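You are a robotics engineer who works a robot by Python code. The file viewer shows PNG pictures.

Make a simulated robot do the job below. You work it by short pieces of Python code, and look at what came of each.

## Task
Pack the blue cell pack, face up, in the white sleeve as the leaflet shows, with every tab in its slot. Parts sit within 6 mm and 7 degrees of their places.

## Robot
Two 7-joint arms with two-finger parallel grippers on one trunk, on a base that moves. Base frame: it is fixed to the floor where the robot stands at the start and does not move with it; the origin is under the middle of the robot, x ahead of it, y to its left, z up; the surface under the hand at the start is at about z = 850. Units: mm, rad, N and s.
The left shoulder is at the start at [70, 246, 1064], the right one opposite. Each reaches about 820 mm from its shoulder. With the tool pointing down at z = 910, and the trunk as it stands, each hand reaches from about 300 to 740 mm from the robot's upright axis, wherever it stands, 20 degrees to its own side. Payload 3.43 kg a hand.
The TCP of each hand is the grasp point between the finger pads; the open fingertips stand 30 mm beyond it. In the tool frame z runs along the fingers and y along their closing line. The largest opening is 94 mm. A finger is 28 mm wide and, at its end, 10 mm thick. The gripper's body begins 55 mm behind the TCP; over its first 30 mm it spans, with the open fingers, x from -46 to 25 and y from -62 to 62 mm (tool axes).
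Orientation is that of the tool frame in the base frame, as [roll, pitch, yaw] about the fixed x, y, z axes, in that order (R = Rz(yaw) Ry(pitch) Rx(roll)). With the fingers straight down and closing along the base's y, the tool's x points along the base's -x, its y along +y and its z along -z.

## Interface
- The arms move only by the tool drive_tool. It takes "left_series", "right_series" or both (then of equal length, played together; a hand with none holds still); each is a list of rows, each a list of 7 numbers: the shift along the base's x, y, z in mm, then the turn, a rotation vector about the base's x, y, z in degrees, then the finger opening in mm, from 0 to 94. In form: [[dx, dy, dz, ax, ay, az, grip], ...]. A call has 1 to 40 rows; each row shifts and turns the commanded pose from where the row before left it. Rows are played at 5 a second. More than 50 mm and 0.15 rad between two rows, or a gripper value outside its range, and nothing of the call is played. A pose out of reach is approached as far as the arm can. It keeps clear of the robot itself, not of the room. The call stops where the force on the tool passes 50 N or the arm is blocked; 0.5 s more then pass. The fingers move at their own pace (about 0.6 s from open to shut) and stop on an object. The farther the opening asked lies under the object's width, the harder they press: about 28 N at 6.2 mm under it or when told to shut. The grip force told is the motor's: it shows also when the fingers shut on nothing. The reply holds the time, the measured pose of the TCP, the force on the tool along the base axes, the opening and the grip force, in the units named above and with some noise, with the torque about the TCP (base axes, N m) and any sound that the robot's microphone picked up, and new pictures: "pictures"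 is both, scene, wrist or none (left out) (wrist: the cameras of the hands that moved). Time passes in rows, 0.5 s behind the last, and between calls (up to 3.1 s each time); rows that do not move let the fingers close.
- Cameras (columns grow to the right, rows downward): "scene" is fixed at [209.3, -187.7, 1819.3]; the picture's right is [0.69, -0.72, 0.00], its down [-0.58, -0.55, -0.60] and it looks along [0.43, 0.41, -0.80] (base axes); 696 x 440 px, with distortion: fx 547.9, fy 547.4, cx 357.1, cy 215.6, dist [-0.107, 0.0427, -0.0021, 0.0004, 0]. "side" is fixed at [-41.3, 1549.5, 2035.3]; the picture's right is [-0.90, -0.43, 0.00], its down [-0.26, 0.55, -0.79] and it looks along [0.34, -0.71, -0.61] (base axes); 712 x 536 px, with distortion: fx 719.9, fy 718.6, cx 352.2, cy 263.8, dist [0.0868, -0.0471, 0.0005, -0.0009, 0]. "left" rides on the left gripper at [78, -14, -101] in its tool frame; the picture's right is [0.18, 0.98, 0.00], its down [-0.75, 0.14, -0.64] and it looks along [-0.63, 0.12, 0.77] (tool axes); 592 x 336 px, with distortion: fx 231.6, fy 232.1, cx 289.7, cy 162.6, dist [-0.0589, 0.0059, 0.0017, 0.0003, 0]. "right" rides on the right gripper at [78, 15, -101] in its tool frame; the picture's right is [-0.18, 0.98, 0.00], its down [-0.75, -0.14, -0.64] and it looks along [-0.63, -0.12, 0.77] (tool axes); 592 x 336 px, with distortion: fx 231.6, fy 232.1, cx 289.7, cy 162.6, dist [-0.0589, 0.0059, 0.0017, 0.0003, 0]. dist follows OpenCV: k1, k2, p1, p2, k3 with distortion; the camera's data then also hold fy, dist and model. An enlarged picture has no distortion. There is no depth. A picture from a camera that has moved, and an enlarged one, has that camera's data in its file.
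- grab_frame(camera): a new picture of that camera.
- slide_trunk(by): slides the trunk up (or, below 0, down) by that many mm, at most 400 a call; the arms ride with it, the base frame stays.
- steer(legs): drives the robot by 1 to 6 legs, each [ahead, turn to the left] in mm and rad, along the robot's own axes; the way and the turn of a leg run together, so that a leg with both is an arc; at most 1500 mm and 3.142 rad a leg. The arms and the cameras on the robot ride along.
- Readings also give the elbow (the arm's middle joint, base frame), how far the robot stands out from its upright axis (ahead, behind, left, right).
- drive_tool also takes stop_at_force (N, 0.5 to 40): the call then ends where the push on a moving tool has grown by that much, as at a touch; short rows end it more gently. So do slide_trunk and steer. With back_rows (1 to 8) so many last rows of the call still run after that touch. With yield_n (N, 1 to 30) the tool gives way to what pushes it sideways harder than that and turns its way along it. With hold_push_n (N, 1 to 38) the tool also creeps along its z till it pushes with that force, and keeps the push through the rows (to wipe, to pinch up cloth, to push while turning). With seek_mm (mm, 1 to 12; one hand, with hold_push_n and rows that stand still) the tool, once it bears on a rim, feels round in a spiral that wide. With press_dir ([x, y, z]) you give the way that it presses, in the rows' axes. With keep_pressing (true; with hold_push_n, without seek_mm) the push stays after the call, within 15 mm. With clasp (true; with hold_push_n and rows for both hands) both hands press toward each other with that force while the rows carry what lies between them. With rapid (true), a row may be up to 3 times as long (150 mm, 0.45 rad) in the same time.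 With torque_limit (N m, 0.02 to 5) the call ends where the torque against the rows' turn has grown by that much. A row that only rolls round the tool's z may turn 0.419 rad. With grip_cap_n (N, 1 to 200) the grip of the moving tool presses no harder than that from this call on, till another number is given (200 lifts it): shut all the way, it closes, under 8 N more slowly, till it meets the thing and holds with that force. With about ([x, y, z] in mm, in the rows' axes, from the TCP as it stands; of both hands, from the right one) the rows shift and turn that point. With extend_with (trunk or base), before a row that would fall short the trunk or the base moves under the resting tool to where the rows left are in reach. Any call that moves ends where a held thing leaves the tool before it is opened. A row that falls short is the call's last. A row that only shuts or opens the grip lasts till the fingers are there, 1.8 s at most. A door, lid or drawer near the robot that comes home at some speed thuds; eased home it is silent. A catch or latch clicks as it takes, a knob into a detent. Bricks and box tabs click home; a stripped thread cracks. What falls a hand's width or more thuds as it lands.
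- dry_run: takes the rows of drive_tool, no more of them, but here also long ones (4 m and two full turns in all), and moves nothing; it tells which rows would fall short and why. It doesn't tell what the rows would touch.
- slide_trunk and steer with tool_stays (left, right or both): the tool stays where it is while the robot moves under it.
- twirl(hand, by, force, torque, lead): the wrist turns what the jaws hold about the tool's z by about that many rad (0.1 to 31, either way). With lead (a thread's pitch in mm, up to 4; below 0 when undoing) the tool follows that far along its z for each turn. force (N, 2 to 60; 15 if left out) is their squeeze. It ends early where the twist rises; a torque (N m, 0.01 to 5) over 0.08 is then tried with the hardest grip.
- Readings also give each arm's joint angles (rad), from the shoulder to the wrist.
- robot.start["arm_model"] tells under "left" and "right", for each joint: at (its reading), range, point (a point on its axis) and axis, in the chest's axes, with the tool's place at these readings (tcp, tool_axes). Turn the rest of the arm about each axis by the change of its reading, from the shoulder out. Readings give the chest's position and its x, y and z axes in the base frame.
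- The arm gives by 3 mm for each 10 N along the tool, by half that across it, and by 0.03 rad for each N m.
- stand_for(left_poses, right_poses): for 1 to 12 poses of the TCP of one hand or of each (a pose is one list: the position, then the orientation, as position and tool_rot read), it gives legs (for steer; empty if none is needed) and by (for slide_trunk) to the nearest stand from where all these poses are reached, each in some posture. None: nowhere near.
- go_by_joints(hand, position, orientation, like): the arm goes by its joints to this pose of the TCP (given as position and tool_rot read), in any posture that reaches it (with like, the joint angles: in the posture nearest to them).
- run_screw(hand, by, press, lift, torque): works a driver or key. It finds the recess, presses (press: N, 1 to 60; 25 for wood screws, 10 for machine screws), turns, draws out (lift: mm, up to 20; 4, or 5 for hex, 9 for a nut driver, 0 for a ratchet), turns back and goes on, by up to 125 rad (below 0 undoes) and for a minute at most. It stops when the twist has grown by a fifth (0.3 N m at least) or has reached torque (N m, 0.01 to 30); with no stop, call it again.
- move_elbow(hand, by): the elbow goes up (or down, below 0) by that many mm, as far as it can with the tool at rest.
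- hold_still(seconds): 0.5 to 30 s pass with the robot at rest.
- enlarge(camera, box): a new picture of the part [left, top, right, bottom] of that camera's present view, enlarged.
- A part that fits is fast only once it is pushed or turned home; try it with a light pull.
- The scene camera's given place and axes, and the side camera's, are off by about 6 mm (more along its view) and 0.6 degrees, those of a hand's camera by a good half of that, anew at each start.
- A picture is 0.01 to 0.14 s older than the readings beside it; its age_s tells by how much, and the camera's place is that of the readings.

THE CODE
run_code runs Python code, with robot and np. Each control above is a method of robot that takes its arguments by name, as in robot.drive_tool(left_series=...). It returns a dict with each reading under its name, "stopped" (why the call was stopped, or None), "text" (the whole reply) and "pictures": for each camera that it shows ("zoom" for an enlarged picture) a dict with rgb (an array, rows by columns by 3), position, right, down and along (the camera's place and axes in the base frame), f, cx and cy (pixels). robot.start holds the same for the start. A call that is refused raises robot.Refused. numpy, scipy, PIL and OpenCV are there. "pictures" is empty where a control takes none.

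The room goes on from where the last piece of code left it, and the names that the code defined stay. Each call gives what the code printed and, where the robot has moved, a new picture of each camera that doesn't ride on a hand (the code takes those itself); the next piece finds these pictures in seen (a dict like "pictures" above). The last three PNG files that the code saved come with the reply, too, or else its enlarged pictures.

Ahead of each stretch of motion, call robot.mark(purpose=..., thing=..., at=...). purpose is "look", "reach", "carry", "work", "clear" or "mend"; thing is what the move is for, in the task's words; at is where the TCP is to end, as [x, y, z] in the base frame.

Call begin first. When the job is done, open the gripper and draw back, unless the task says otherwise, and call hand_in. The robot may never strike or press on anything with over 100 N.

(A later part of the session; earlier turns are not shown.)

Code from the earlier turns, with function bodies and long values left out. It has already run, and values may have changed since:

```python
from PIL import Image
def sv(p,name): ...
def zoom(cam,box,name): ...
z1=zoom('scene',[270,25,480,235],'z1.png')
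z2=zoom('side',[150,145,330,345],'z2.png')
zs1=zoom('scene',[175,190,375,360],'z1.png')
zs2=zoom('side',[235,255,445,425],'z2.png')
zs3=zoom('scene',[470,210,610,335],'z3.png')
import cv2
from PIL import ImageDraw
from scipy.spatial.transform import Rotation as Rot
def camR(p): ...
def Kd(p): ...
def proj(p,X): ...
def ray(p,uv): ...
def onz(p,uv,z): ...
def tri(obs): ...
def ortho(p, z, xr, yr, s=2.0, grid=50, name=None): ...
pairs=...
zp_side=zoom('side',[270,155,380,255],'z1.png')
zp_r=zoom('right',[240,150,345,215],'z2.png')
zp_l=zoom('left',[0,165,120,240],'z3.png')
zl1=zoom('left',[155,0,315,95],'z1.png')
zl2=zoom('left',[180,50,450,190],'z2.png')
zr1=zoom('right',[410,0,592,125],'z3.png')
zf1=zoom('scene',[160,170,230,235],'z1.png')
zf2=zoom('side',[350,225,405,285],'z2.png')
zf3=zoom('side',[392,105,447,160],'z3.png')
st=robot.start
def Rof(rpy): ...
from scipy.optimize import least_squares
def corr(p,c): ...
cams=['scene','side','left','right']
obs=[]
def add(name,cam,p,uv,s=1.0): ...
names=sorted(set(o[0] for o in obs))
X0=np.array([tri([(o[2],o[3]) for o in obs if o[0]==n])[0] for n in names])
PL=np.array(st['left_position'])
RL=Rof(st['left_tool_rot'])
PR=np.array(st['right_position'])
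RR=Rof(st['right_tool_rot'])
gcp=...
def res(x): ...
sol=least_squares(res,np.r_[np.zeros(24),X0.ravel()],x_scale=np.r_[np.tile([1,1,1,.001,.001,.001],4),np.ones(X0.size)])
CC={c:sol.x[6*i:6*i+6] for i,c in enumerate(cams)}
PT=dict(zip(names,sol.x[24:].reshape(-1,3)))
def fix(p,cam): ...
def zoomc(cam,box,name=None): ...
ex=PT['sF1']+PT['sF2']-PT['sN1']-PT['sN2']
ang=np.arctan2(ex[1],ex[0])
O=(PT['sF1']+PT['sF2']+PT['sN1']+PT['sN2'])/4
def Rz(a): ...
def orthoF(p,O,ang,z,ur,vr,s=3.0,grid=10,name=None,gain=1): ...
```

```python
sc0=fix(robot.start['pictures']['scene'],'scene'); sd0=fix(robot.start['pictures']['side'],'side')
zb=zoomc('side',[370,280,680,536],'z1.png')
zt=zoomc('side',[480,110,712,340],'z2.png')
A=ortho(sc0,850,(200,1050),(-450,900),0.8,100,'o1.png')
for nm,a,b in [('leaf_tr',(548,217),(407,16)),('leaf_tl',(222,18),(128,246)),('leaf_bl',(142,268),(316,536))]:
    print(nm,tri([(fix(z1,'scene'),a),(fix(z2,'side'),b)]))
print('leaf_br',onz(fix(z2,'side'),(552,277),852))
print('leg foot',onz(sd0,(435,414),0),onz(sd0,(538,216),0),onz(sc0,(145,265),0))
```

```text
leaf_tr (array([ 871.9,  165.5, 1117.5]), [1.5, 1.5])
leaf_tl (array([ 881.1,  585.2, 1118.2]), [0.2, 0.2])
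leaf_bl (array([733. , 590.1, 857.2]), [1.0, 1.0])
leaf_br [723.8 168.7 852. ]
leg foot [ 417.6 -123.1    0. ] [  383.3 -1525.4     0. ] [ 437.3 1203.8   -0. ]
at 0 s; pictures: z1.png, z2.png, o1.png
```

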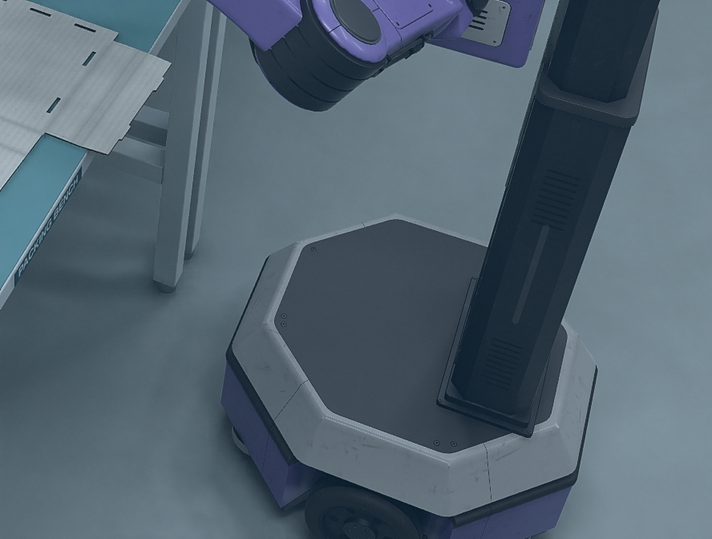

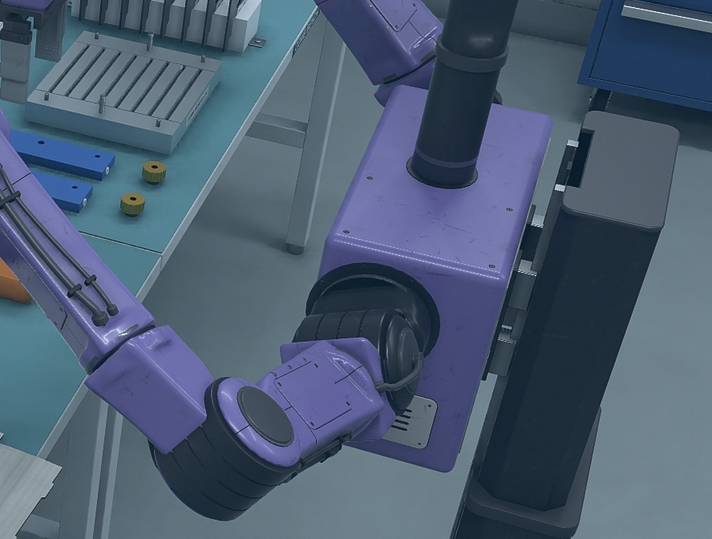

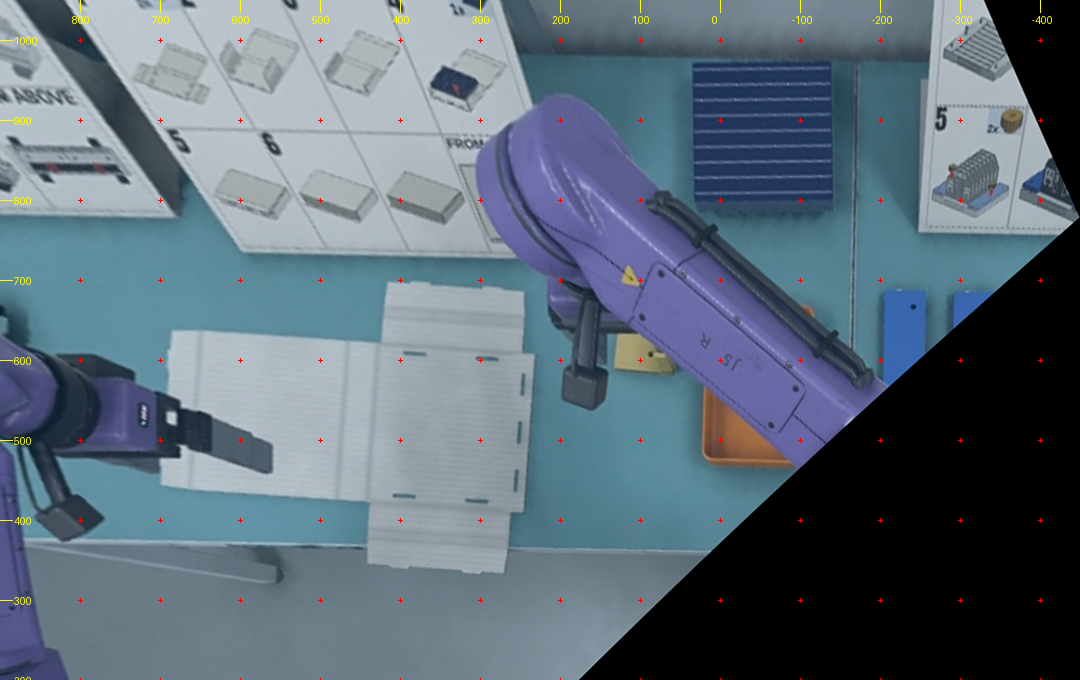

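```python
def ony(p,uv,y):
    o,v=ray(p,uv); return o+v*(y-o[1])/v[1]
for uv in [(450,470),(325,245),(505,283),(352,445)]: print(ony(zt,uv,150))
for uv in [(388,88),(552,117)]: print(ony(zt,uv,-150))
for uv in [(226,355),(298,465),(455,518),(578,478),(597,368),(268,255)]: print(onz(zb,uv,230))
AM=robot.start['arm_model']
def fk(hand,q):
    m=AM[hand];R=np.eye(3);t=np.zeros(3);pts=[];axs=[]
    for i in range(7):
        a=np.array(m['axis'][i]);a=a/np.linalg.norm(a);p=np.array(m['point'][i])
        pts.append(R@p+t);axs.append(R@a)
        Ri=Rot.from_rotvec(a*(q[i]-m['at'][i])).as_matrix()
        t=R@(p-Ri@p)+t;R=R@Ri
    return R@np.array(m['tcp'])+t,R@np.array(m['tool_axes']).T,np.array(pts),np.array(axs)
def ik(hand,P,R,q0,base=(0,0,0),cz=1063.6,it=80):
    B=Rz(base[2]);Pc=B.T@(np.array(P,float)-[base[0],base[1],cz]);Rc=B.T@R
    rg=np.array(AM[hand]['range']);q=np.array(q0,float)
    for k in range(it):
        p,r,pts,axs=fk(hand,q)
        e=np.r_[(Pc-p)/300,Rot.from_matrix(Rc@r.T).as_rotvec()]
        if np.linalg.norm(e)<1e-3 and k>25: break
        J=np.vstack([np.cross(axs,p-pts).T/300,axs.T])
        Ji=J.T@np.linalg.inv(J@J.T+2e-3*np.eye(6))
        g=np.exp(-(q-rg[:,0])/0.25)-np.exp(-(rg[:,1]-q)/0.25)
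        dq=Ji@e+(np.eye(7)-np.linalg.pinv(J)@J)@g*(0.3 if k<25 else 0)
        dq*=min(1,0.4/np.abs(dq).max())
        q=np.clip(q+dq,rg[:,0],rg[:,1])
    p,r,pts,axs=fk(hand,q)
    err=np.linalg.norm(Pc-p)+300*np.linalg.norm(Rot.from_matrix(Rc@r.T).as_rotvec())
    return q,err,np.minimum(q-rg[:,0],rg[:,1]-q).min(),B@pts[3]+[base[0],base[1],cz]
def Rzx(z,x):
    z=np.array(z,float);z/=np.linalg.norm(z);x=np.array(x,float);x=x-z*(x@z);x/=np.linalg.norm(x)
    return np.stack([x,np.cross(z,x),z],1)
def pose6(P,R): return [float(a) for a in P]+[float(a) for a in Rot.from_matrix(R).as_euler('xyz')]
dn=[0,0,-1]
print(robot.stand_for(left_poses=[pose6([850,36,905],Rzx(dn,[0,1,0]))],right_poses=[pose6([850,-158,905],Rzx(dn,[0,1,0]))])['text'])
zoom('left',[120,80,240,190],'z1.png');zoom('right',[350,80,490,200],'z2.png')
```

```text
[-34.5 150.  891.8]
[ 129.4  150.  1119.1]
[ -36.4  150.  1124.1]
[ 63.7 150.  889.4]
[ 133.2 -150.  1136.5]
[ -35.4 -150.  1141.3]
[246.8 154.6 230. ]
[101.7 287.3 230. ]
[-106.7  278.1  230. ]
[-243.5  149.4  230. ]
[-241.2  -46.1  230. ]
[247.3 -52.3 230. ]
legs: [[0.0, 0.541], [437.3, 0.0], [0.0, -0.541]]
by: 0.0
at 0 s; pictures: scene, side, z1.png, z2.png
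```

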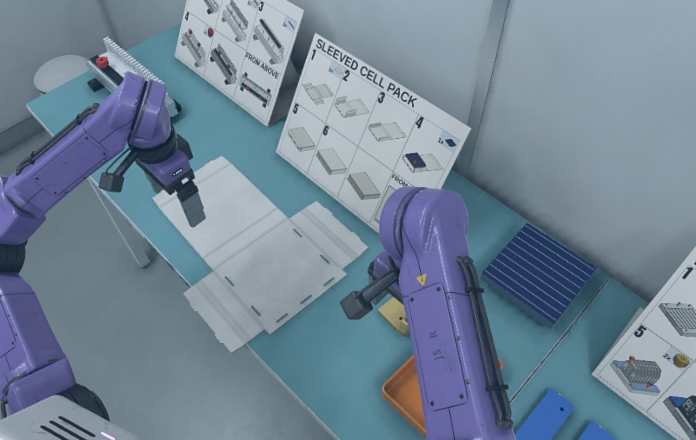

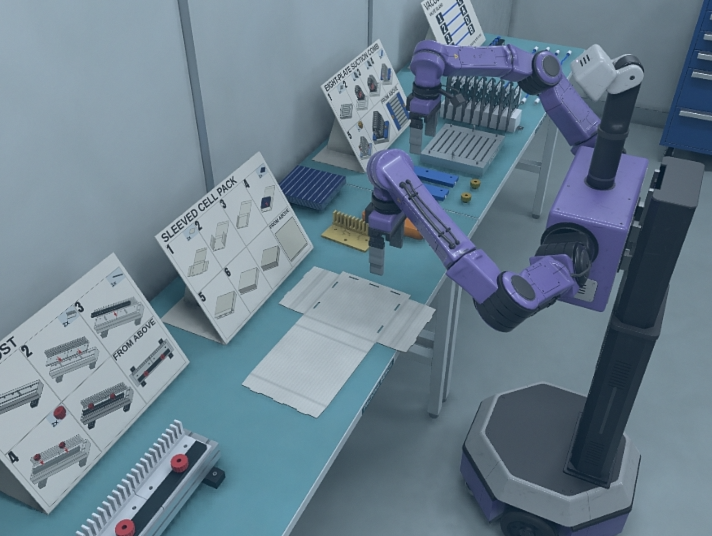

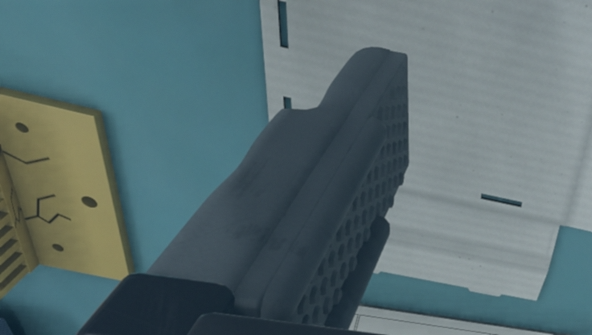

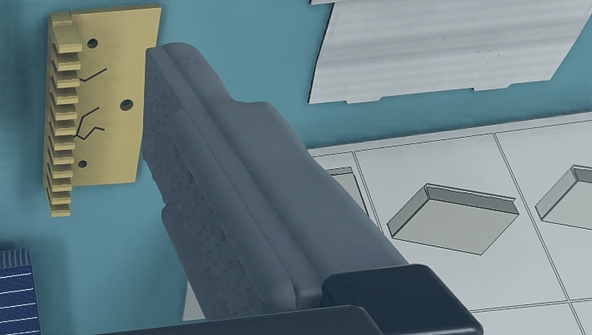

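```python
zfi=zoom('right',[350,80,520,240],'z2.png')
def planeview(p,P0,e1,e2,r1,r2,s=6,grid=10,name=None,gain=1):
    W=int((r1[1]-r1[0])*s);H=int((r2[1]-r2[0])*s)
    a,b=np.meshgrid(np.arange(W),np.arange(H))
    X=np.array(P0)+(r1[0]+a/s).reshape(-1,1)*np.array(e1)+(r2[1]-b/s).reshape(-1,1)*np.array(e2)
    uv=proj(p,X).reshape(H,W,2).astype(np.float32)
    im=cv2.remap(p['rgb'],uv[...,0],uv[...,1],cv2.INTER_CUBIC)
    if gain!=1: im=np.clip(im.astype(float)*gain,0,255).astype(np.uint8)
    I=Image.fromarray(im);d=ImageDraw.Draw(I)
    for x in range(int(np.ceil(r1[0]/grid)*grid),int(r1[1]),grid):
        uu=(x-r1[0])*s; d.text((uu-6,2),str(x),fill=(255,255,0))
        for y in range(int(np.ceil(r2[0]/grid)*grid),int(r2[1]),grid):
            vv=(r2[1]-y)*s; d.point([(uu,vv),(uu+1,vv),(uu-1,vv),(uu,vv+1),(uu,vv-1)],fill=(255,0,0))
    for y in range(int(np.ceil(r2[0]/grid)*grid),int(r2[1]),grid): d.text((2,(r2[1]-y)*s-5),str(y),fill=(255,255,0))
    if name: I.save(name)
    return I
planeview(zfi,PR+RR@[13,0,0],RR[:,1],RR[:,2],(20,100),(-80,40),6,10,'o1.png',1.6)
eu=Rz(ang)[:,0];ev=Rz(ang)[:,1];ez=np.array([0,0,1.])
def S(u,v,z): return np.array([O[0],O[1],851.])+u*eu+v*ev+z*ez
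def tipP(T,R): return np.array(T)-30*R[:,2]
d2r=np.pi/180
def best(hand,P,R,base,cz,n=12):
    rg=np.array(AM[hand]['range']);out=[]
    rs=np.random.RandomState(0)
    for i in range(n):
        q0=AM[hand]['at'] if i==0 else rs.uniform(rg[:,0],rg[:,1])
        q,e,m,el=ik(hand,P,R,q0,base,cz)
        if e<2: out.append((round(m,2),np.round(q,2).tolist(),np.round(el).tolist(),i))
    return sorted(out,reverse=True)
for base,cz in [((100,130,0.3),1130)]:
  for nm,T,R in [('near edge',S(-130,10,0),Rzx(dn,ev)),('near wall',S(-94,10,10),Rzx(dn,ev)),('far edge',S(170,10,0),Rzx(dn,ev))]:
    print(nm,*best('left',tipP(T,R),R,base,cz)[:3],sep='\n   ')
  for nm,xx in [('cam -v',-ev),('cam +v',ev),('cam -u',-eu)]:
    R=Rzx(ev*np.sin(.5)-ez*np.cos(.5),xx)
    print(nm,*best('right',tipP(S(0,-60,3),R),R,base,cz)[:3],sep='\n   ')
```

```text
near edge
   (np.float64(0.17), [2.71, -0.16, 0.36, 2.35, 0.06, -0.39, -1.42], [248.0, 375.0, 1377.0], 5)
   (np.float64(0.17), [2.17, 0.69, 0.8, 2.35, -1.14, -1.18, -0.17], [243.0, 607.0, 1247.0], 9)
   (np.float64(0.17), [1.89, 0.84, 1.06, 2.35, 1.12, 1.46, 2.24], [233.0, 636.0, 1184.0], 0)
near wall
   (np.float64(0.29), [2.16, 0.62, 0.83, 2.22, -1.04, -1.19, -0.25], [257.0, 593.0, 1253.0], 9)
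   (np.float64(0.29), [1.86, 0.77, 1.13, 2.22, 1.16, 1.49, 2.16], [250.0, 626.0, 1183.0], 0)
   (np.float64(0.29), [1.75, 0.81, 1.23, 2.22, -1.12, -1.59, -0.08], [247.0, 632.0, 1161.0], 7)
far edge
   (np.float64(0.46), [1.53, 0.05, 1.42, 0.82, -0.97, -1.72, -0.65], [375.0, 459.0, 1114.0], 7)
   (np.float64(0.45), [1.57, 0.05, 1.35, 0.82, -0.91, -1.68, -0.67], [376.0, 457.0, 1122.0], 11)
   (np.float64(0.45), [1.36, 0.05, 1.81, 0.82, 0.64, 1.93, 1.32], [371.0, 456.0, 1075.0], 1)
cam -v
   (np.float64(0.47), [1.66, 0.61, 1.24, 2.04, -1.54, -0.94, 0.56], [524.0, -147.0, 1142.0], 9)
   (np.float64(0.45), [2.36, 0.04, 0.55, 2.04, -0.28, -0.09, -0.56], [451.0, -17.0, 1318.0], 6)
   (np.float64(0.35), [0.67, 0.47, 2.22, 2.04, 0.34, 1.79, 2.55], [445.0, -135.0, 930.0], 4)
cam +v
   (np.float64(0.47), [2.32, 0.11, 0.59, 2.04, 2.17, 0.14, -0.04], [463.0, -32.0, 1309.0], 6)
   (np.float64(0.47), [1.76, 0.58, 1.13, 2.04, 1.18, 0.84, 0.11], [523.0, -139.0, 1167.0], 0)
   (np.float64(0.47), [1.15, 0.65, 1.74, 2.04, 0.77, 1.35, -0.21], [503.0, -161.0, 1034.0], 1)
cam -u
   (np.float64(0.47), [2.25, 0.21, 0.66, 2.04, -1.23, -0.25, 1.91], [480.0, -54.0, 1292.0], 10)
   (np.float64(0.47), [2.15, 0.32, 0.76, 2.04, 1.56, 0.4, -1.31], [498.0, -81.0, 1265.0], 6)
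   (np.float64(0.47), [1.96, 0.48, 0.94, 2.04, -1.48, -0.64, 2.1], [516.0, -116.0, 1215.0], 4)
at 0 s; pictures: z2.png, o1.png
```

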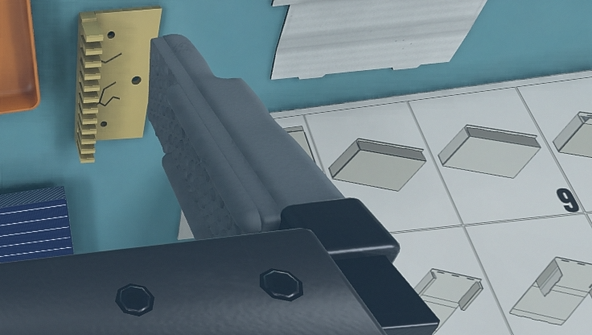

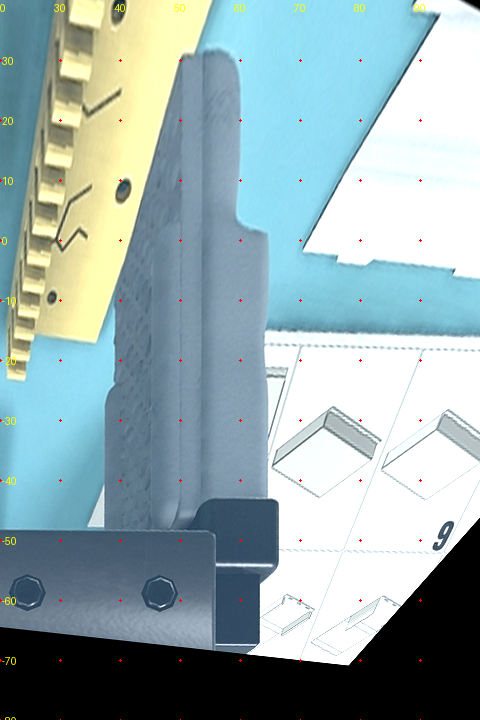

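```python
from scipy.spatial.transform import Slerp
from scipy.interpolate import PchipInterpolator
last=robot.start
CMD={h:[np.array(last[h+'_position'],float),Rof(last[h+'_tool_rot']),94.0] for h in('left','right')}
def meas(h,r=None):
    r=r or last; return np.array(r[h+'_position'],float),Rof(r[h+'_tool_rot'])
def resync(h):
    P,R=meas(h);CMD[h][0]=P;CMD[h][1]=R
def torows(h,poses):
    P,R,g=CMD[h];rows=[]
    for p,r,gg in poses:
        rows.append([float(a) for a in list(p-P)+list(np.degrees(Rot.from_matrix(r@R.T).as_rotvec()))+[min(94,max(0,gg))]]);P,R=p,r
    return rows
def path(h,wps,n=None,vmax=42,wmax=0.13):
    pts=[tuple(CMD[h])]+list(wps)
    d=[max(np.linalg.norm(b[0]-a[0])/vmax,Rot.from_matrix(b[1]@a[1].T).magnitude()/wmax,0.3) for a,b in zip(pts,pts[1:])]
    T=np.r_[0,np.cumsum(d)]
    fP=PchipInterpolator(T,np.array([p[0] for p in pts]));fR=Slerp(T,Rot.from_matrix([p[1] for p in pts]))
    N=n or int(np.ceil(T[-1]))+2
    while True:
        w=np.minimum(1,np.minimum(np.arange(1,N+1),np.arange(N,0,-1))/3);t=np.clip(np.cumsum(w)/w.sum()*T[-1],0,T[-1])
        out=[(fP(a),fR(a).as_matrix(),float(np.interp(a,T,[p[2] for p in pts]))) for a in t]
        rw=np.array(torows(h,out))
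        if n or (np.linalg.norm(rw[:,:3],axis=1).max()<49 and np.linalg.norm(rw[:,3:6],axis=1).max()<8.5): return out
        N+=1
def both(wl,wr,**k):
    n=max(len(path('left',wl,**k)),len(path('right',wr,**k)))
    return path('left',wl,n,**k),path('right',wr,n,**k)
def toS(P): 
    d=np.array(P)-S(0,0,0); return np.array([d@eu,d@ev,d[2]])
def vS(F): F=np.array(F); return np.array([F@eu,F@ev,F[2]])
def show(r):
    print('t',r['time_s'],'stopped:',r['stopped'])
    for h in('left','right'):
        P,R=meas(h,r)
        print(' ',h,'tcp',P,'tipS',toS(P+30*R[:,2]),'err',vS(P-CMD[h][0]),'F',vS(r[h+'_ft_force']),'M',np.round(vS(r[h+'_moment']),2).tolist(),'w',r[h+'_gripper_width'],'g',r[h+'_grasp_force'])
    ex=[k for k in r if k not in robot.start]
    for k in ex: print('  ',k,':',r[k])
LOG=[]
def run(left=None,right=None,dry=False,**kw):
    global last
    a={}
    if left: a['left_series']=torows('left',left)
    if right: a['right_series']=torows('right',right)
    if dry: 
        r=robot.dry_run(**a);print(r['text']);return r
    r=robot.drive_tool(**a,**kw);last=r;LOG.append((a,kw,r['text']))
    for h,ps in(('left',left),('right',right)):
        if ps:
            CMD[h]=[np.array(ps[-1][0]),np.array(ps[-1][1]),ps[-1][2]]
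    show(r)
    if r['stopped'] or 'hold_push_n' in kw:
        for h,ps in(('left',left),('right',right)):
            if ps: resync(h)
    return r
def mark(purpose,thing,P): robot.mark(purpose=purpose,thing=thing,at=[float(a) for a in P])
# side sg=-1 near, +1 far; s = distance inward from the base crease
def SS(sg,s,z,v=10): return S(sg*(99-s),v,z)
def Rwall(sg,t): return Rzx(-sg*eu*np.sin(t*d2r)-ez*np.cos(t*d2r),ev)
def poseA(sg,s,z,t,g,v=10,up=0):
    R=Rwall(sg,t);c=-sg*eu*np.cos(t*d2r)+ez*np.sin(t*d2r)
    return (SS(sg,s,z,v)+c*g/2-(30-up)*R[:,2],R,g)
tl=25*d2r; hd=ev*np.cos(0.0)+eu*np.sin(0.0)
Rh=Rzx(hd*np.sin(tl)-ez*np.cos(tl),-hd)
wr=[(tipP(S(0,-70,90),Rh),Rh,60),(tipP(S(0,-55,20),Rh),Rh,60)]
wl=[poseA(-1,-90,60,8,94),poseA(-1,-87,12,8,94)]
pl,pr=both(wl,wr);print(len(pl))
run(pl,pr,dry=True)
for h,ps in(('left',pl),('right',pr)):
    q=AM[h]['at']
    for p in ps: q,e,m,el=ik(h,p[0],p[1],q)
    print(h,np.round(q,2).tolist(),e,m,el)
```

```text
16
right hand would fall short: row 1, 2, 3, 4, 5, 6, 7, 8, 9, 10, 11, 12, 13 (row 1: joint 7 at its end (1 is at the shoulder); short by 7.0 mm and 0.035 rad; no clear posture reaches the last pose from here; it does with the base 100.0 mm ahead and 0.0 to the left; it does with the tool turned by [0.175, -0.175, -0.07] rad about the base axes; with extend_with the robot looks for a place from which the rows are in reach)
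left [1.79, 1.71, 1.44, 2.34, 0.95, 1.86, 1.54] 5.7726198934795696e-09 0.17143059547809347 [  61.   536.9 1058. ]
right [1.64, -0.4, 1.45, 0.62, 1.56, 1.33, -3.0] 351.2576516410575 0.0 [ 324.6 -106.2 1077.7]
at 0 s; pictures: scene, side
```

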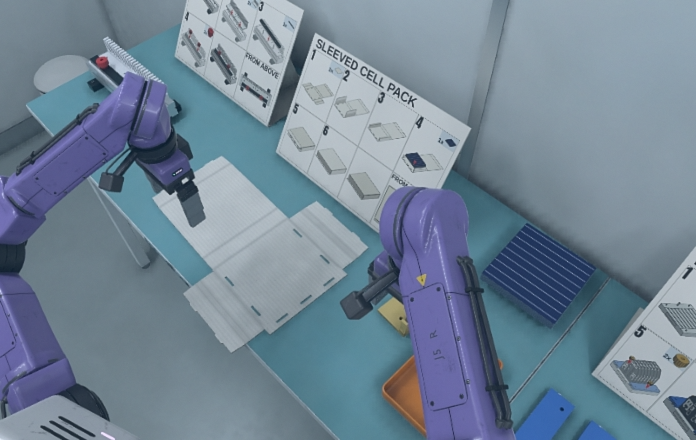

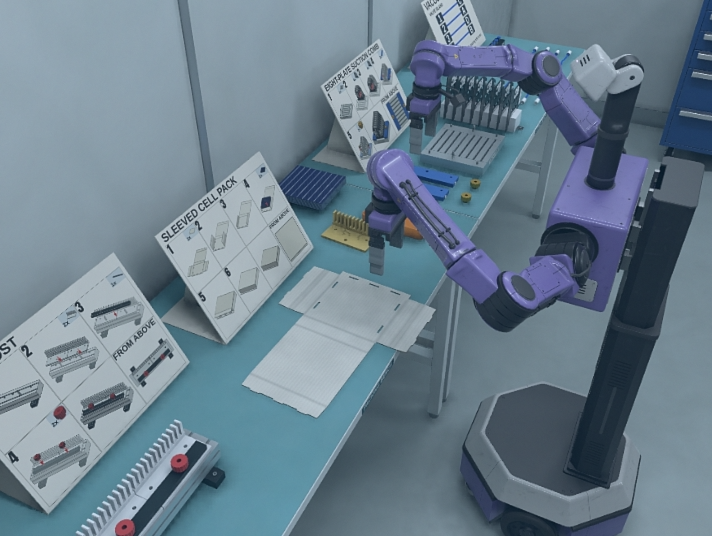

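```python
_AM={h:(np.array(AM[h]['axis'])/np.linalg.norm(AM[h]['axis'],axis=1)[:,None],np.array(AM[h]['point']),np.array(AM[h]['at']),np.array(AM[h]['tcp']),np.array(AM[h]['tool_axes']).T) for h in AM}
def fk(hand,q):
    A,Pn,at,tcp,TA=_AM[hand];R=np.eye(3);t=np.zeros(3);pts=np.empty((7,3));axs=np.empty((7,3))
    for i in range(7):
        pts[i]=R@Pn[i]+t;axs[i]=R@A[i]
        Ri=cv2.Rodrigues(A[i]*(q[i]-at[i]))[0]
        t=R@(Pn[i]-Ri@Pn[i])+t;R=R@Ri
    return R@tcp+t,R@TA,pts,axs
def follow(h,poses,base,cz,q=None):
    q=AM[h]['at'] if q is None else q;out=[]
    for p in poses:
        q,e,m,el=ik(h,p[0],p[1],q,base,cz);rg=np.array(AM[h]['range'])
        j=int(np.argmin(np.minimum(q-rg[:,0],rg[:,1]-q)))+1
        out.append(f"{m:.2f}/j{j}/e{q[3]:.1f}/z{el[2]:.0f}" if e<2 else f'X{e:.0f}')
    return out
def holdpose(az,tl,camaz,z=10):
    hd=ev*np.cos(az*d2r)+eu*np.sin(az*d2r)
    R=Rot.from_rotvec(np.cross(-ez,hd)*tl*d2r).as_matrix()@Rzx(dn,Rz(camaz*d2r)@eu)
    return (tipP(S(0,-55,z),R),R,0)
Lp=[poseA(-1,-87,0,8,94),poseA(-1,-40,70,0,94),poseA(-1,0,5,0,14),poseA(1,-85,0,5,94),poseA(1,-50,70,0,0)]
for d,th in [(0,.5),(60,.4),(60,.55),(100,.35),(100,.5),(100,.65),(130,.5)]:
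  base=(d*np.sin(th)/th,d*(1-np.cos(th))/th,th)
  for cz in (1063,):
    print((d,th),cz,'L',follow('left',Lp,base,cz))
    print('      R',follow('right',[holdpose(0,25,180),holdpose(0,25,90),holdpose(20,25,225),holdpose(15,25,255),holdpose(0,25,270)],base,cz))
```

```text
(0, 0.5) 1063 L ['0.64/j4/e1.9/z1123', '0.90/j2/e1.5/z1157', '0.91/j2/e1.5/z1125', 'X170', 'X159']
      R ['0.84/j2/e1.5/z1113', '0.85/j2/e1.5/z1101', '0.56/j7/e1.6/z1138', '0.02/j7/e1.6/z1157', 'X118']
(60, 0.4) 1063 L ['0.30/j4/e2.2/z1117', '0.62/j4/e1.9/z1154', '0.59/j4/e1.9/z1125', 'X42', 'X38']
      R ['0.72/j2/e1.6/z1120', '0.74/j2/e1.6/z1101', '0.66/j2/e1.7/z1144', '0.16/j7/e1.7/z1165', 'X73']
(60, 0.55) 1063 L ['0.44/j4/e2.1/z1127', '0.79/j4/e1.7/z1162', '0.76/j4/e1.8/z1130', 'X84', 'X77']
      R ['0.71/j4/e1.8/z1126', '0.71/j4/e1.8/z1104', '0.66/j4/e1.9/z1154', '0.29/j7/e1.8/z1177', 'X36']
(100, 0.35) 1063 L ['0.10/j4/e2.4/z1101', '0.41/j4/e2.1/z1143', '0.38/j4/e2.1/z1117', '0.57/j2/e0.8/z1104', '0.60/j2/e0.8/z1133']
      R ['0.66/j2/e1.7/z1125', '0.68/j2/e1.7/z1100', '0.59/j2/e1.7/z1149', '0.26/j7/e1.7/z1167', 'X39']
(100, 0.5) 1063 L ['0.24/j4/e2.3/z1124', '0.56/j4/e1.9/z1161', '0.53/j4/e2.0/z1131', 'X13', 'X8']
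      R ['0.64/j4/e1.9/z1133', '0.64/j4/e1.9/z1104', '0.60/j4/e1.9/z1161', '0.39/j7/e1.9/z1179', '0.00/j7/e1.9/z1179']
(100, 0.65) 1063 L ['0.39/j4/e2.1/z1134', '0.73/j4/e1.8/z1168', '0.70/j4/e1.8/z1134', 'X94', 'X86']
      R ['0.46/j4/e2.1/z1132', '0.46/j4/e2.1/z1103', '0.42/j4/e2.1/z1162', '0.43/j4/e2.1/z1179', '0.11/j7/e2.1/z1192']
(130, 0.5) 1063 L ['0.13/j4/e2.4/z1123', '0.44/j4/e2.1/z1160', '0.41/j4/e2.1/z1131', '0.35/j2/e0.7/z1096', '0.38/j2/e0.7/z1126']
      R ['0.55/j4/e2.0/z1139', '0.55/j4/e2.0/z1104', '0.51/j4/e2.0/z1168', '0.49/j7/e2.0/z1181', '0.12/j7/e2.0/z1189']
at 0 s; pictures: none, as the robot has not moved
```

```python
mark('reach','white sleeve',[323,563,1127])
r=robot.steer(legs=[[105,0.38]]);last=r;print(r['text'])
for h in CMD: resync(h)
for az,caz in [(10,250),(15,240),(20,225)]:
    hp=holdpose(az,25,caz,22);Rh=hp[1]
    wr=[(hp[0]+[0,-10,80],Rh,30),(hp[0],Rh,0)]
    wl=[poseA(-1,-90,60,5,94),poseA(-1,-87,12,5,94)]
    pl,pr=both(wl,wr);print(len(pl))
    run(pl,pr,dry=True)
```

```text
time_s: 2.0
left_position: [321.3, 564.7, 1124.6]
left_tool_rot: [3.142, -0.003, -2.757]
left_ft_force: [-0.5, -0.4, 0.3]
left_moment: [0.02, 0.02, -0.01]
left_gripper_width: 94.0
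left_grasp_force: 0.0
left_joint angles: [2.73, 1.285, 0.965, 1.709, 0.71, 2.794, 2.327]
left_elbow: [28.5, 547.0, 1156.7]
right_position: [559.0, 198.0, 1167.5]
right_tool_rot: [3.139, 0.0, -2.763]
right_ft_force: [0.2, 0.7, 0.4]
right_moment: [0.01, -0.03, 0.01]
right_gripper_width: 93.9
right_grasp_force: 0.1
right_joint angles: [2.396, 0.106, 1.216, 1.084, 1.616, 2.21, -3.009]
right_elbow: [451.2, -107.6, 1268.7]
trunk travel left (down, up): [-645.0, 195.0]
robot x, y, heading: [100.0, 19.7, 0.383]
stands out: [545.0, 272.0, 586.0, 326.0]
chest position: [103.9, 20.4, 1065.3]
chest axes: [[0.9271, 0.3747, -0.0009], [-0.3747, 0.9271, -0.0007], [0.0006, 0.001, 1.0]]
19
every row is in reach
19
every row is in reach
19
every row is in reach
at 2 s; pictures: scene, side
```

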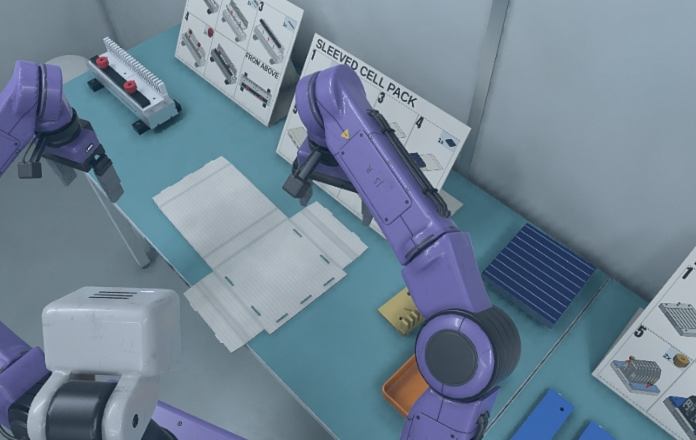

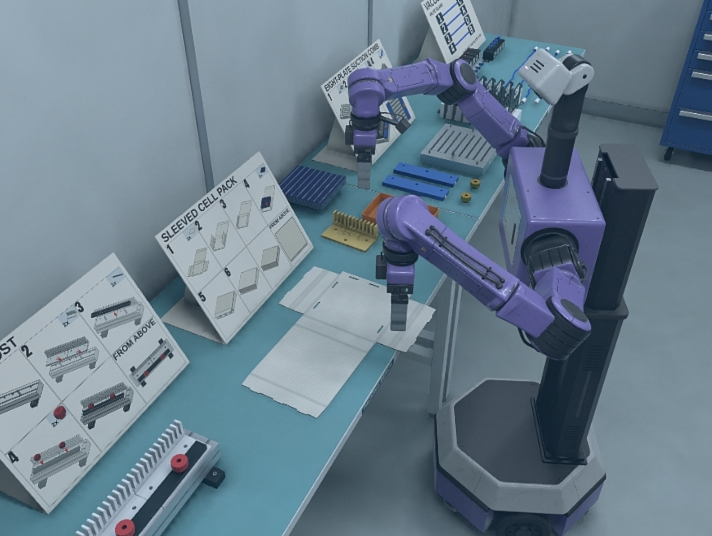

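```python
hp=holdpose(15,25,255,24);Rh=hp[1]
wr=[(hp[0]+[0,-10,80],Rh,60),(hp[0],Rh,50)]
wl=[poseA(-1,-90,60,5,94),poseA(-1,-87,10,5,94)]
pl,pr=both(wl,wr)
d=run(pl,pr,dry=True)
if 'every row' in d['text']:
    mark('reach','white sleeve, near side flap',wl[-1][0])
    r=run(pl,pr,pictures='wrist');print(r['text'])
    def stack(ps,name='h.png',k=1.5):
        im=np.vstack([p['rgb'] for p in ps]);Image.fromarray(im).resize((int(im.shape[1]*k),int(im.shape[0]*k)),Image.LANCZOS).save(name)
    stack([r['pictures']['left'],r['pictures']['right']],k=2)
```

```text
every row is in reach
t 6.2 stopped: None
  left tcp [373.8 359.3 897.2] tipS [-139.7    9.3   16.3] err [-0.5 -0.5  2.2] F [-0.5 -0.4 -0.6] M [0.02, 0.03, -0.02] w 94.0 g 0.1
  right tcp [505.6 273.5 901.8] tipS [ -1.3 -54.   23.6] err [-1.2  1.  -0.4] F [-0.9  0.3  0.6] M [-0.02, -0.01, 0.02] w 50.2 g 0.1
   left joints allow a turn about the tool's z of : [4.712, -1.222]
   right joints allow a turn about the tool's z of : [6.283, -0.175]
time_s: 6.2
left_position: [373.8, 359.3, 897.2]
left_tool_rot: [3.055, 0.005, 1.497]
left_ft_force: [-0.5, -0.4, -0.6]
left_moment: [0.02, 0.03, -0.02]
left_gripper_width: 94.0
left_grasp_force: 0.1
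left_joint angles: [2.089, 1.201, 1.114, 2.361, 1.166, 1.667, 1.728]
left_elbow: [88.1, 562.0, 1116.6]
right_position: [505.6, 273.5, 901.8]
right_tool_rot: [3.141, 0.436, -1.904]
right_ft_force: [-0.9, 0.4, 0.6]
right_moment: [-0.02, -0.01, 0.02]
right_gripper_width: 50.2
right_grasp_force: 0.1
right_joint angles: [1.916, 0.267, 1.272, 1.789, 1.271, 1.124, -2.742]
right_elbow: [532.2, -124.7, 1152.6]
left joints allow a turn about the tool's z of: [4.712, -1.222]
right joints allow a turn about the tool's z of: [6.283, -0.175]
trunk travel left (down, up): [-645.0, 195.0]
robot x, y, heading: [99.9, 19.7, 0.383]
stands out: [511.0, 272.0, 576.0, 356.0]
chest position: [103.5, 20.4, 1064.6]
chest axes: [[0.927, 0.3751, -0.0003], [-0.3751, 0.927, 0.0], [0.0003, 0.0001, 1.0]]
at 6 s; pictures: scene, side, h.png
```

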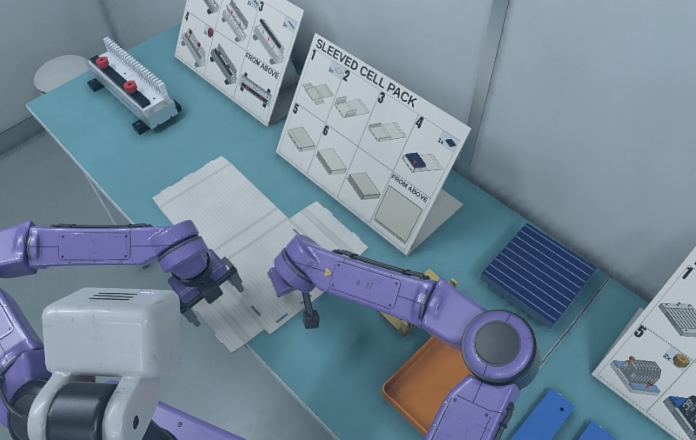

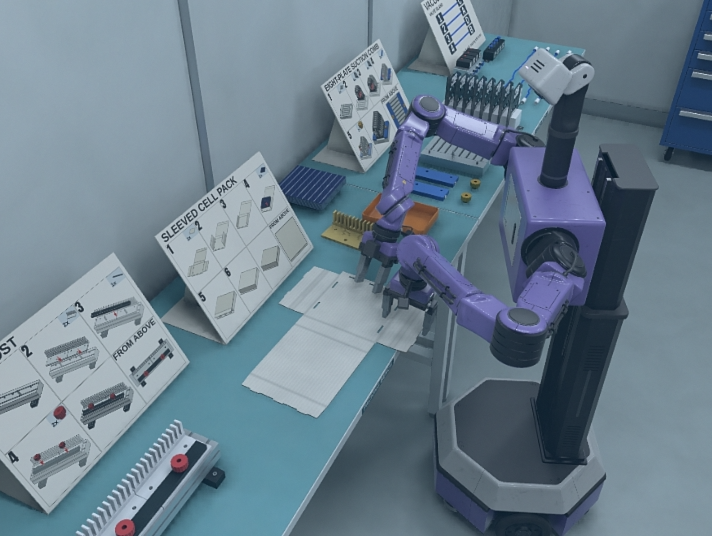

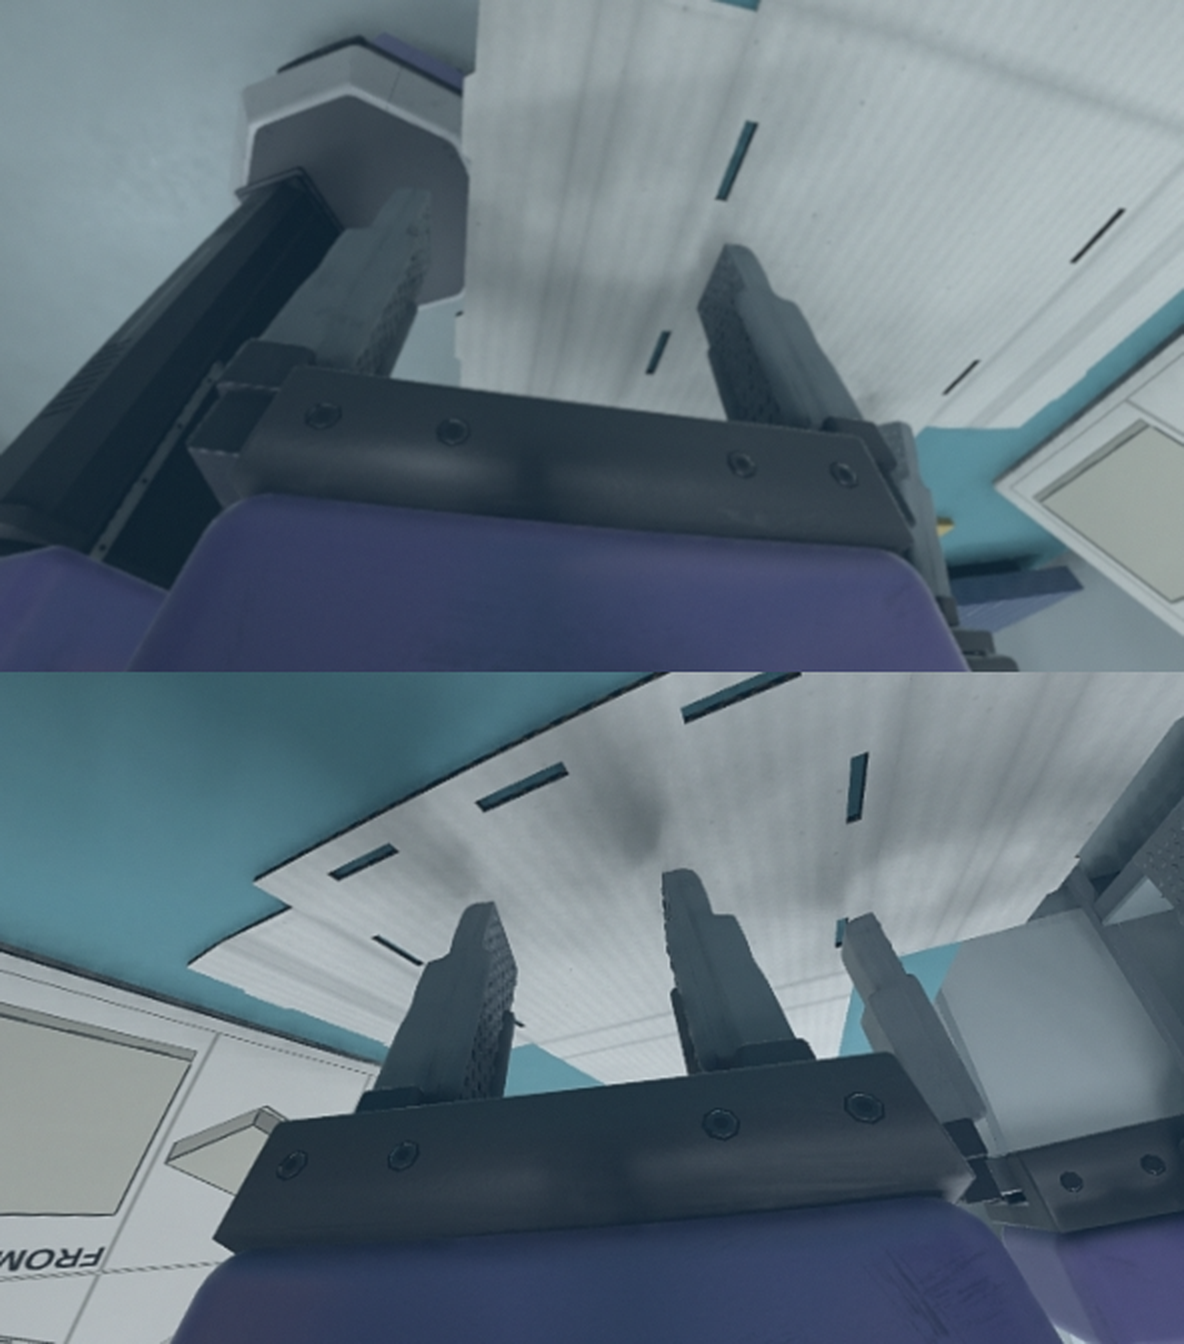

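```python
def shift(h,d,n,g=None):
    P,R,g0=CMD[h];g=g0 if g is None else g
    return [(P+np.array(d,float)*(i+1)/n,R,g0+(g-g0)*(i+1)/n) for i in range(n)]
def still(p,n): return [tuple(p)]*n
mark('work','white sleeve, base panel',CMD['right'][0]+[0,0,-16])
p=shift('right',[0,0,-10],3);p+=still(p[-1],5)
r=run(right=p,hold_push_n=18,press_dir=[0,0,-1],keep_pressing=True)
def chain(a1,a2,a3):
    pts=[np.array([0,1.5])];a=0
    for L,da in((33.5,a1),(10.7,a2),(32.3,a3),(3,0)):
        a+=da*d2r;pts.append(pts[-1]+L*np.array([-np.cos(a),np.sin(a)]))
    return np.array(pts)
def lidchain(a1,a2,a3):
    pts=[np.array([91,1.5])];a=0
    for L,da in((37.5,a1),(182.5,a2),(35.5,a3),(3,0)):
        a+=da*d2r;pts.append(pts[-1]+L*np.array([np.cos(a),np.sin(a)]))
    return np.array(pts)
def model(near=(0,0,0),far=(0,0,0),lid=(0,0,0)):
    Ls=[[S(-99,91,3),S(-99,-103,3),S(99,-103,3),S(99,91,3),S(-99,91,3)]]
    for sg,an in((-1,near),(1,far)):
        for v in(-45,45): Ls.append([S(sg*88.6+a,v+b,3) for a,b in((-2.4,-14),(2.4,-14),(2.4,14),(-2.4,14),(-2.4,-14))])
        if an is None: continue
        c=chain(*an);w=[87.5,87.5,87.5,84.7]
        for k in(-1,1): Ls.append([SS(sg,*c[i],k*w[i]) for i in range(4)])
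        for i in(1,2,3): Ls.append([SS(sg,*c[i],-w[i]),SS(sg,*c[i],w[i])])
        for v in(-45,45): Ls.append([SS(sg,*c[3],v-13),SS(sg,*c[4],v-11),SS(sg,*c[4],v+11),SS(sg,*c[3],v+13)])
    for u in(-60,0,60): Ls.append([S(u+b,-91.5+a,3) for a,b in((-2.4,-14),(2.4,-14),(2.4,14),(-2.4,14),(-2.4,-14))])
    if lid is not None:
        c=lidchain(*lid);w=[99,99,99,96]
        for k in(-1,1): Ls.append([S(k*w[i],*c[i]) for i in range(4)])
        for i in(1,2,3): Ls.append([S(-w[i],*c[i]),S(w[i],*c[i])])
    return Ls
def overlay(p,Ls,k=2,name=None,col=(255,60,0)):
    I=Image.fromarray(p['rgb']);I=I.resize((int(I.width*k),int(I.height*k)),Image.LANCZOS);d=ImageDraw.Draw(I)
    for L in Ls:
        for a,b in zip(L,L[1:]):
            X=np.linspace(a,b,max(3,int(np.linalg.norm(np.array(a)-b)/2)))
            Xc=(X-p['position'])@camR(p).T;ok=(Xc[:,2]>5)&(np.hypot(Xc[:,0],Xc[:,1])<1.8*Xc[:,2])
            for u,v in (proj(p,X)[ok]+0.5)*k-0.5: d.rectangle([u-.5,v-.5,u+.5,v+.5],fill=col)
    if name: I.save(name)
    return I
def grab(cam):
    p=robot.grab_frame(camera=cam)['pictures'][cam]
    return fix(p,cam) if cam in('scene','side') else p
def vcat(Is,name):
    W=max(i.width for i in Is);o=Image.new('RGB',(W,sum(i.height for i in Is)));y=0
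    for i in Is: o.paste(i,(0,y));y+=i.height
    o.save(name)
pl_,pr_=grab('left'),grab('right')
vcat([overlay(pl_,model()),overlay(pr_,model())],'h.png')
```

```text
t 8.0 stopped: None
  left tcp [372.7 358.  896.7] tipS [-140.6    8.1   15.8] err [-1.5 -1.9  1.7] F [-0.2  0.3 -1.4] M [-0.04, 0.02, 0.01] w 94.0 g 0.1
  right tcp [505.6 272.2 886.2] tipS [ -1.1 -55.1   8.1] err [-1.1 -0.3 -6. ] F [ 1.2 -1.  16.6] M [-0.02, 0.06, 0.0] w 50.2 g 0.0
   left_mean force : [-0.01, 0.36, 0.09]
   right_mean force : [1.5, -1.17, 20.67]
   right_still pressing with : 18
   right joints allow a turn about the tool's z of : [6.283, -0.349]
at 8 s; pictures: scene, side, h.png
```

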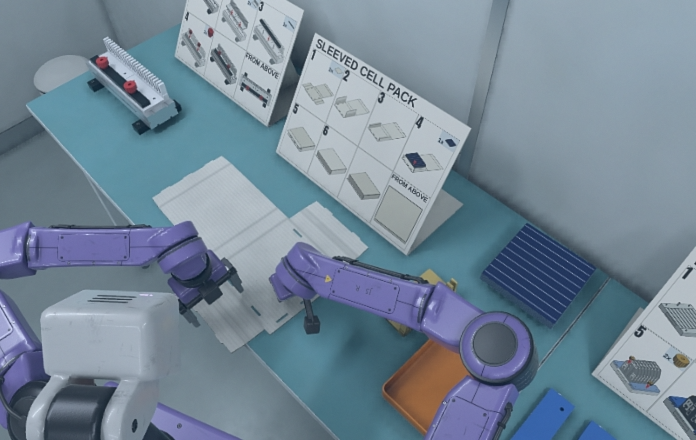

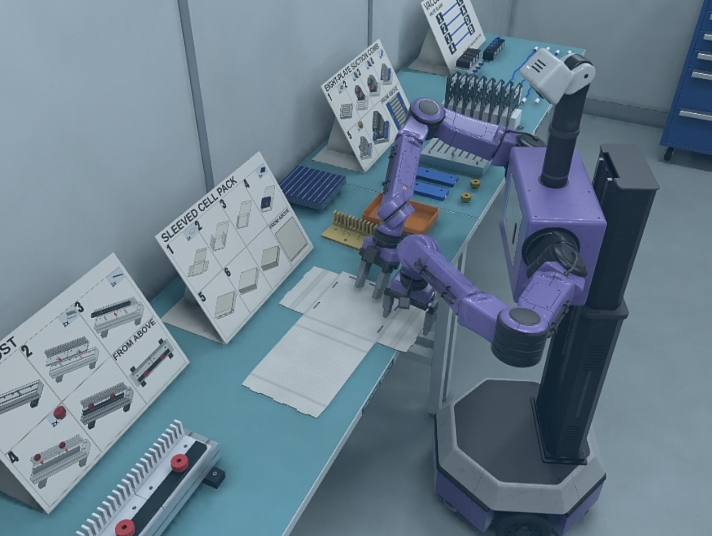

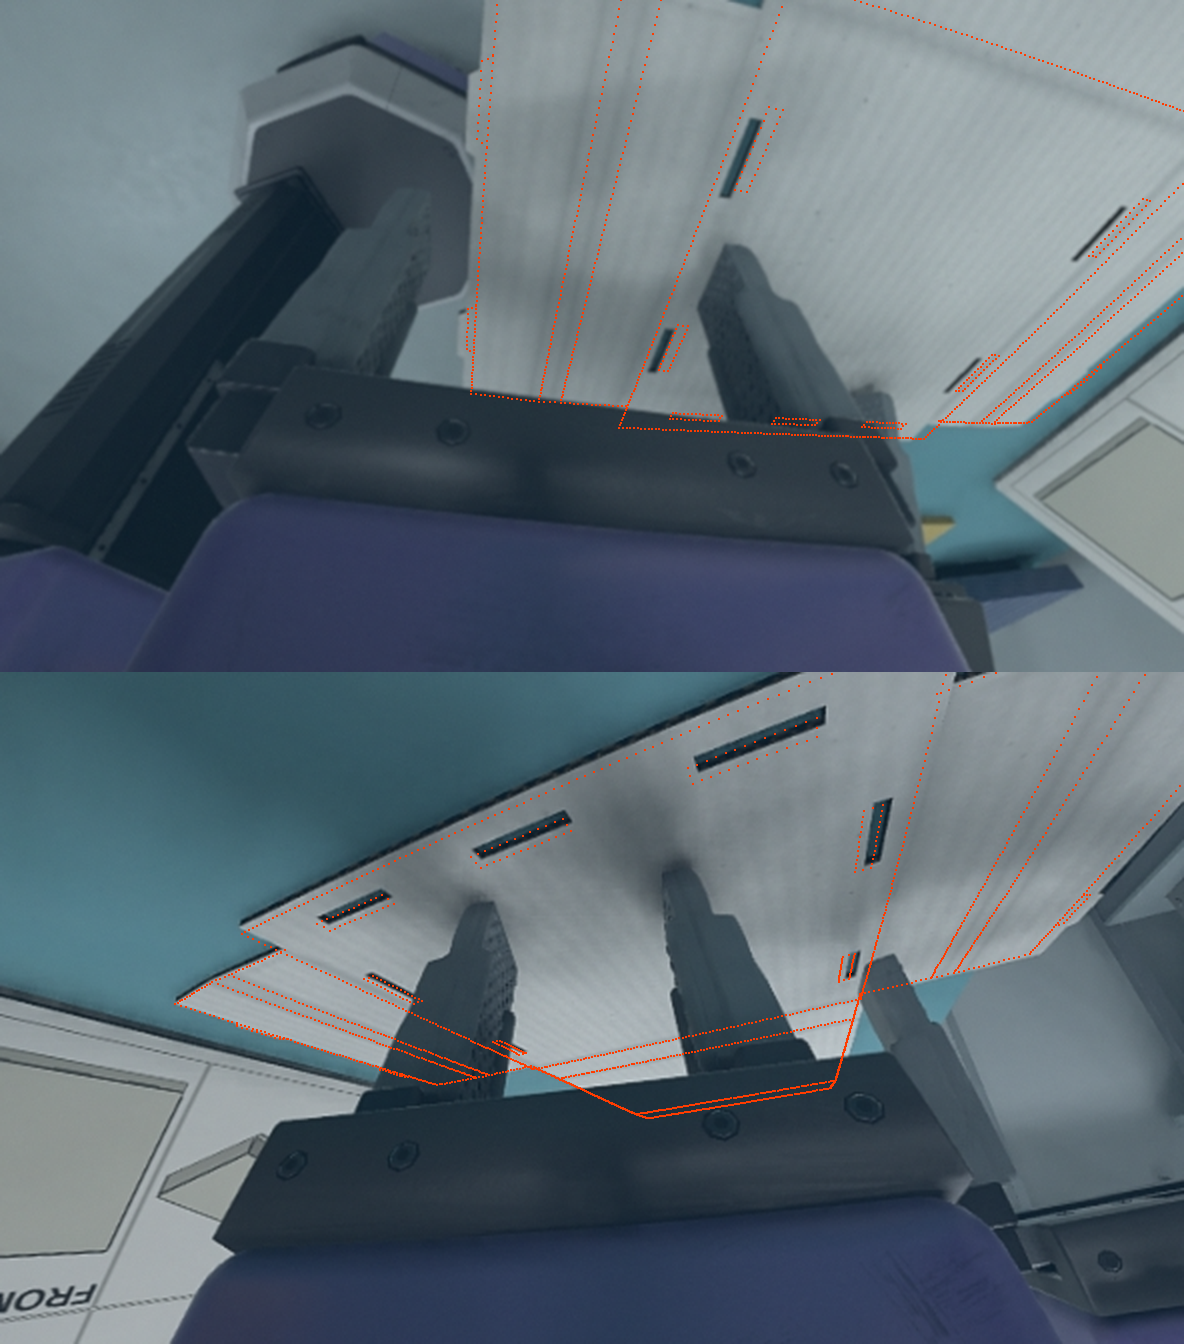

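```python
zA=zoom('left',[170,75,410,185],'z1.png'); zB=zoom('right',[200,80,400,180],'z2.png')
def fingers(h,r=None):
    P,R=meas(h,r);w=(r or last)[h+'_gripper_width']/2;Ls=[]
    for k in(-1,1):
        Ls.append([P+R@np.array(a) for a in [(14,k*w,0),(14,k*w,30),(-14,k*w,30),(-14,k*w,0)]])
        Ls.append([P+R@np.array(a) for a in [(14,k*w,30),(14,k*(w+10),30),(14,k*(w+10),0)]])
    return Ls
vcat([overlay(zA,fingers('left')),overlay(zB,fingers('right'))],'h.png')
```

```text
at 8 s; pictures: z1.png, z2.png, h.png
```

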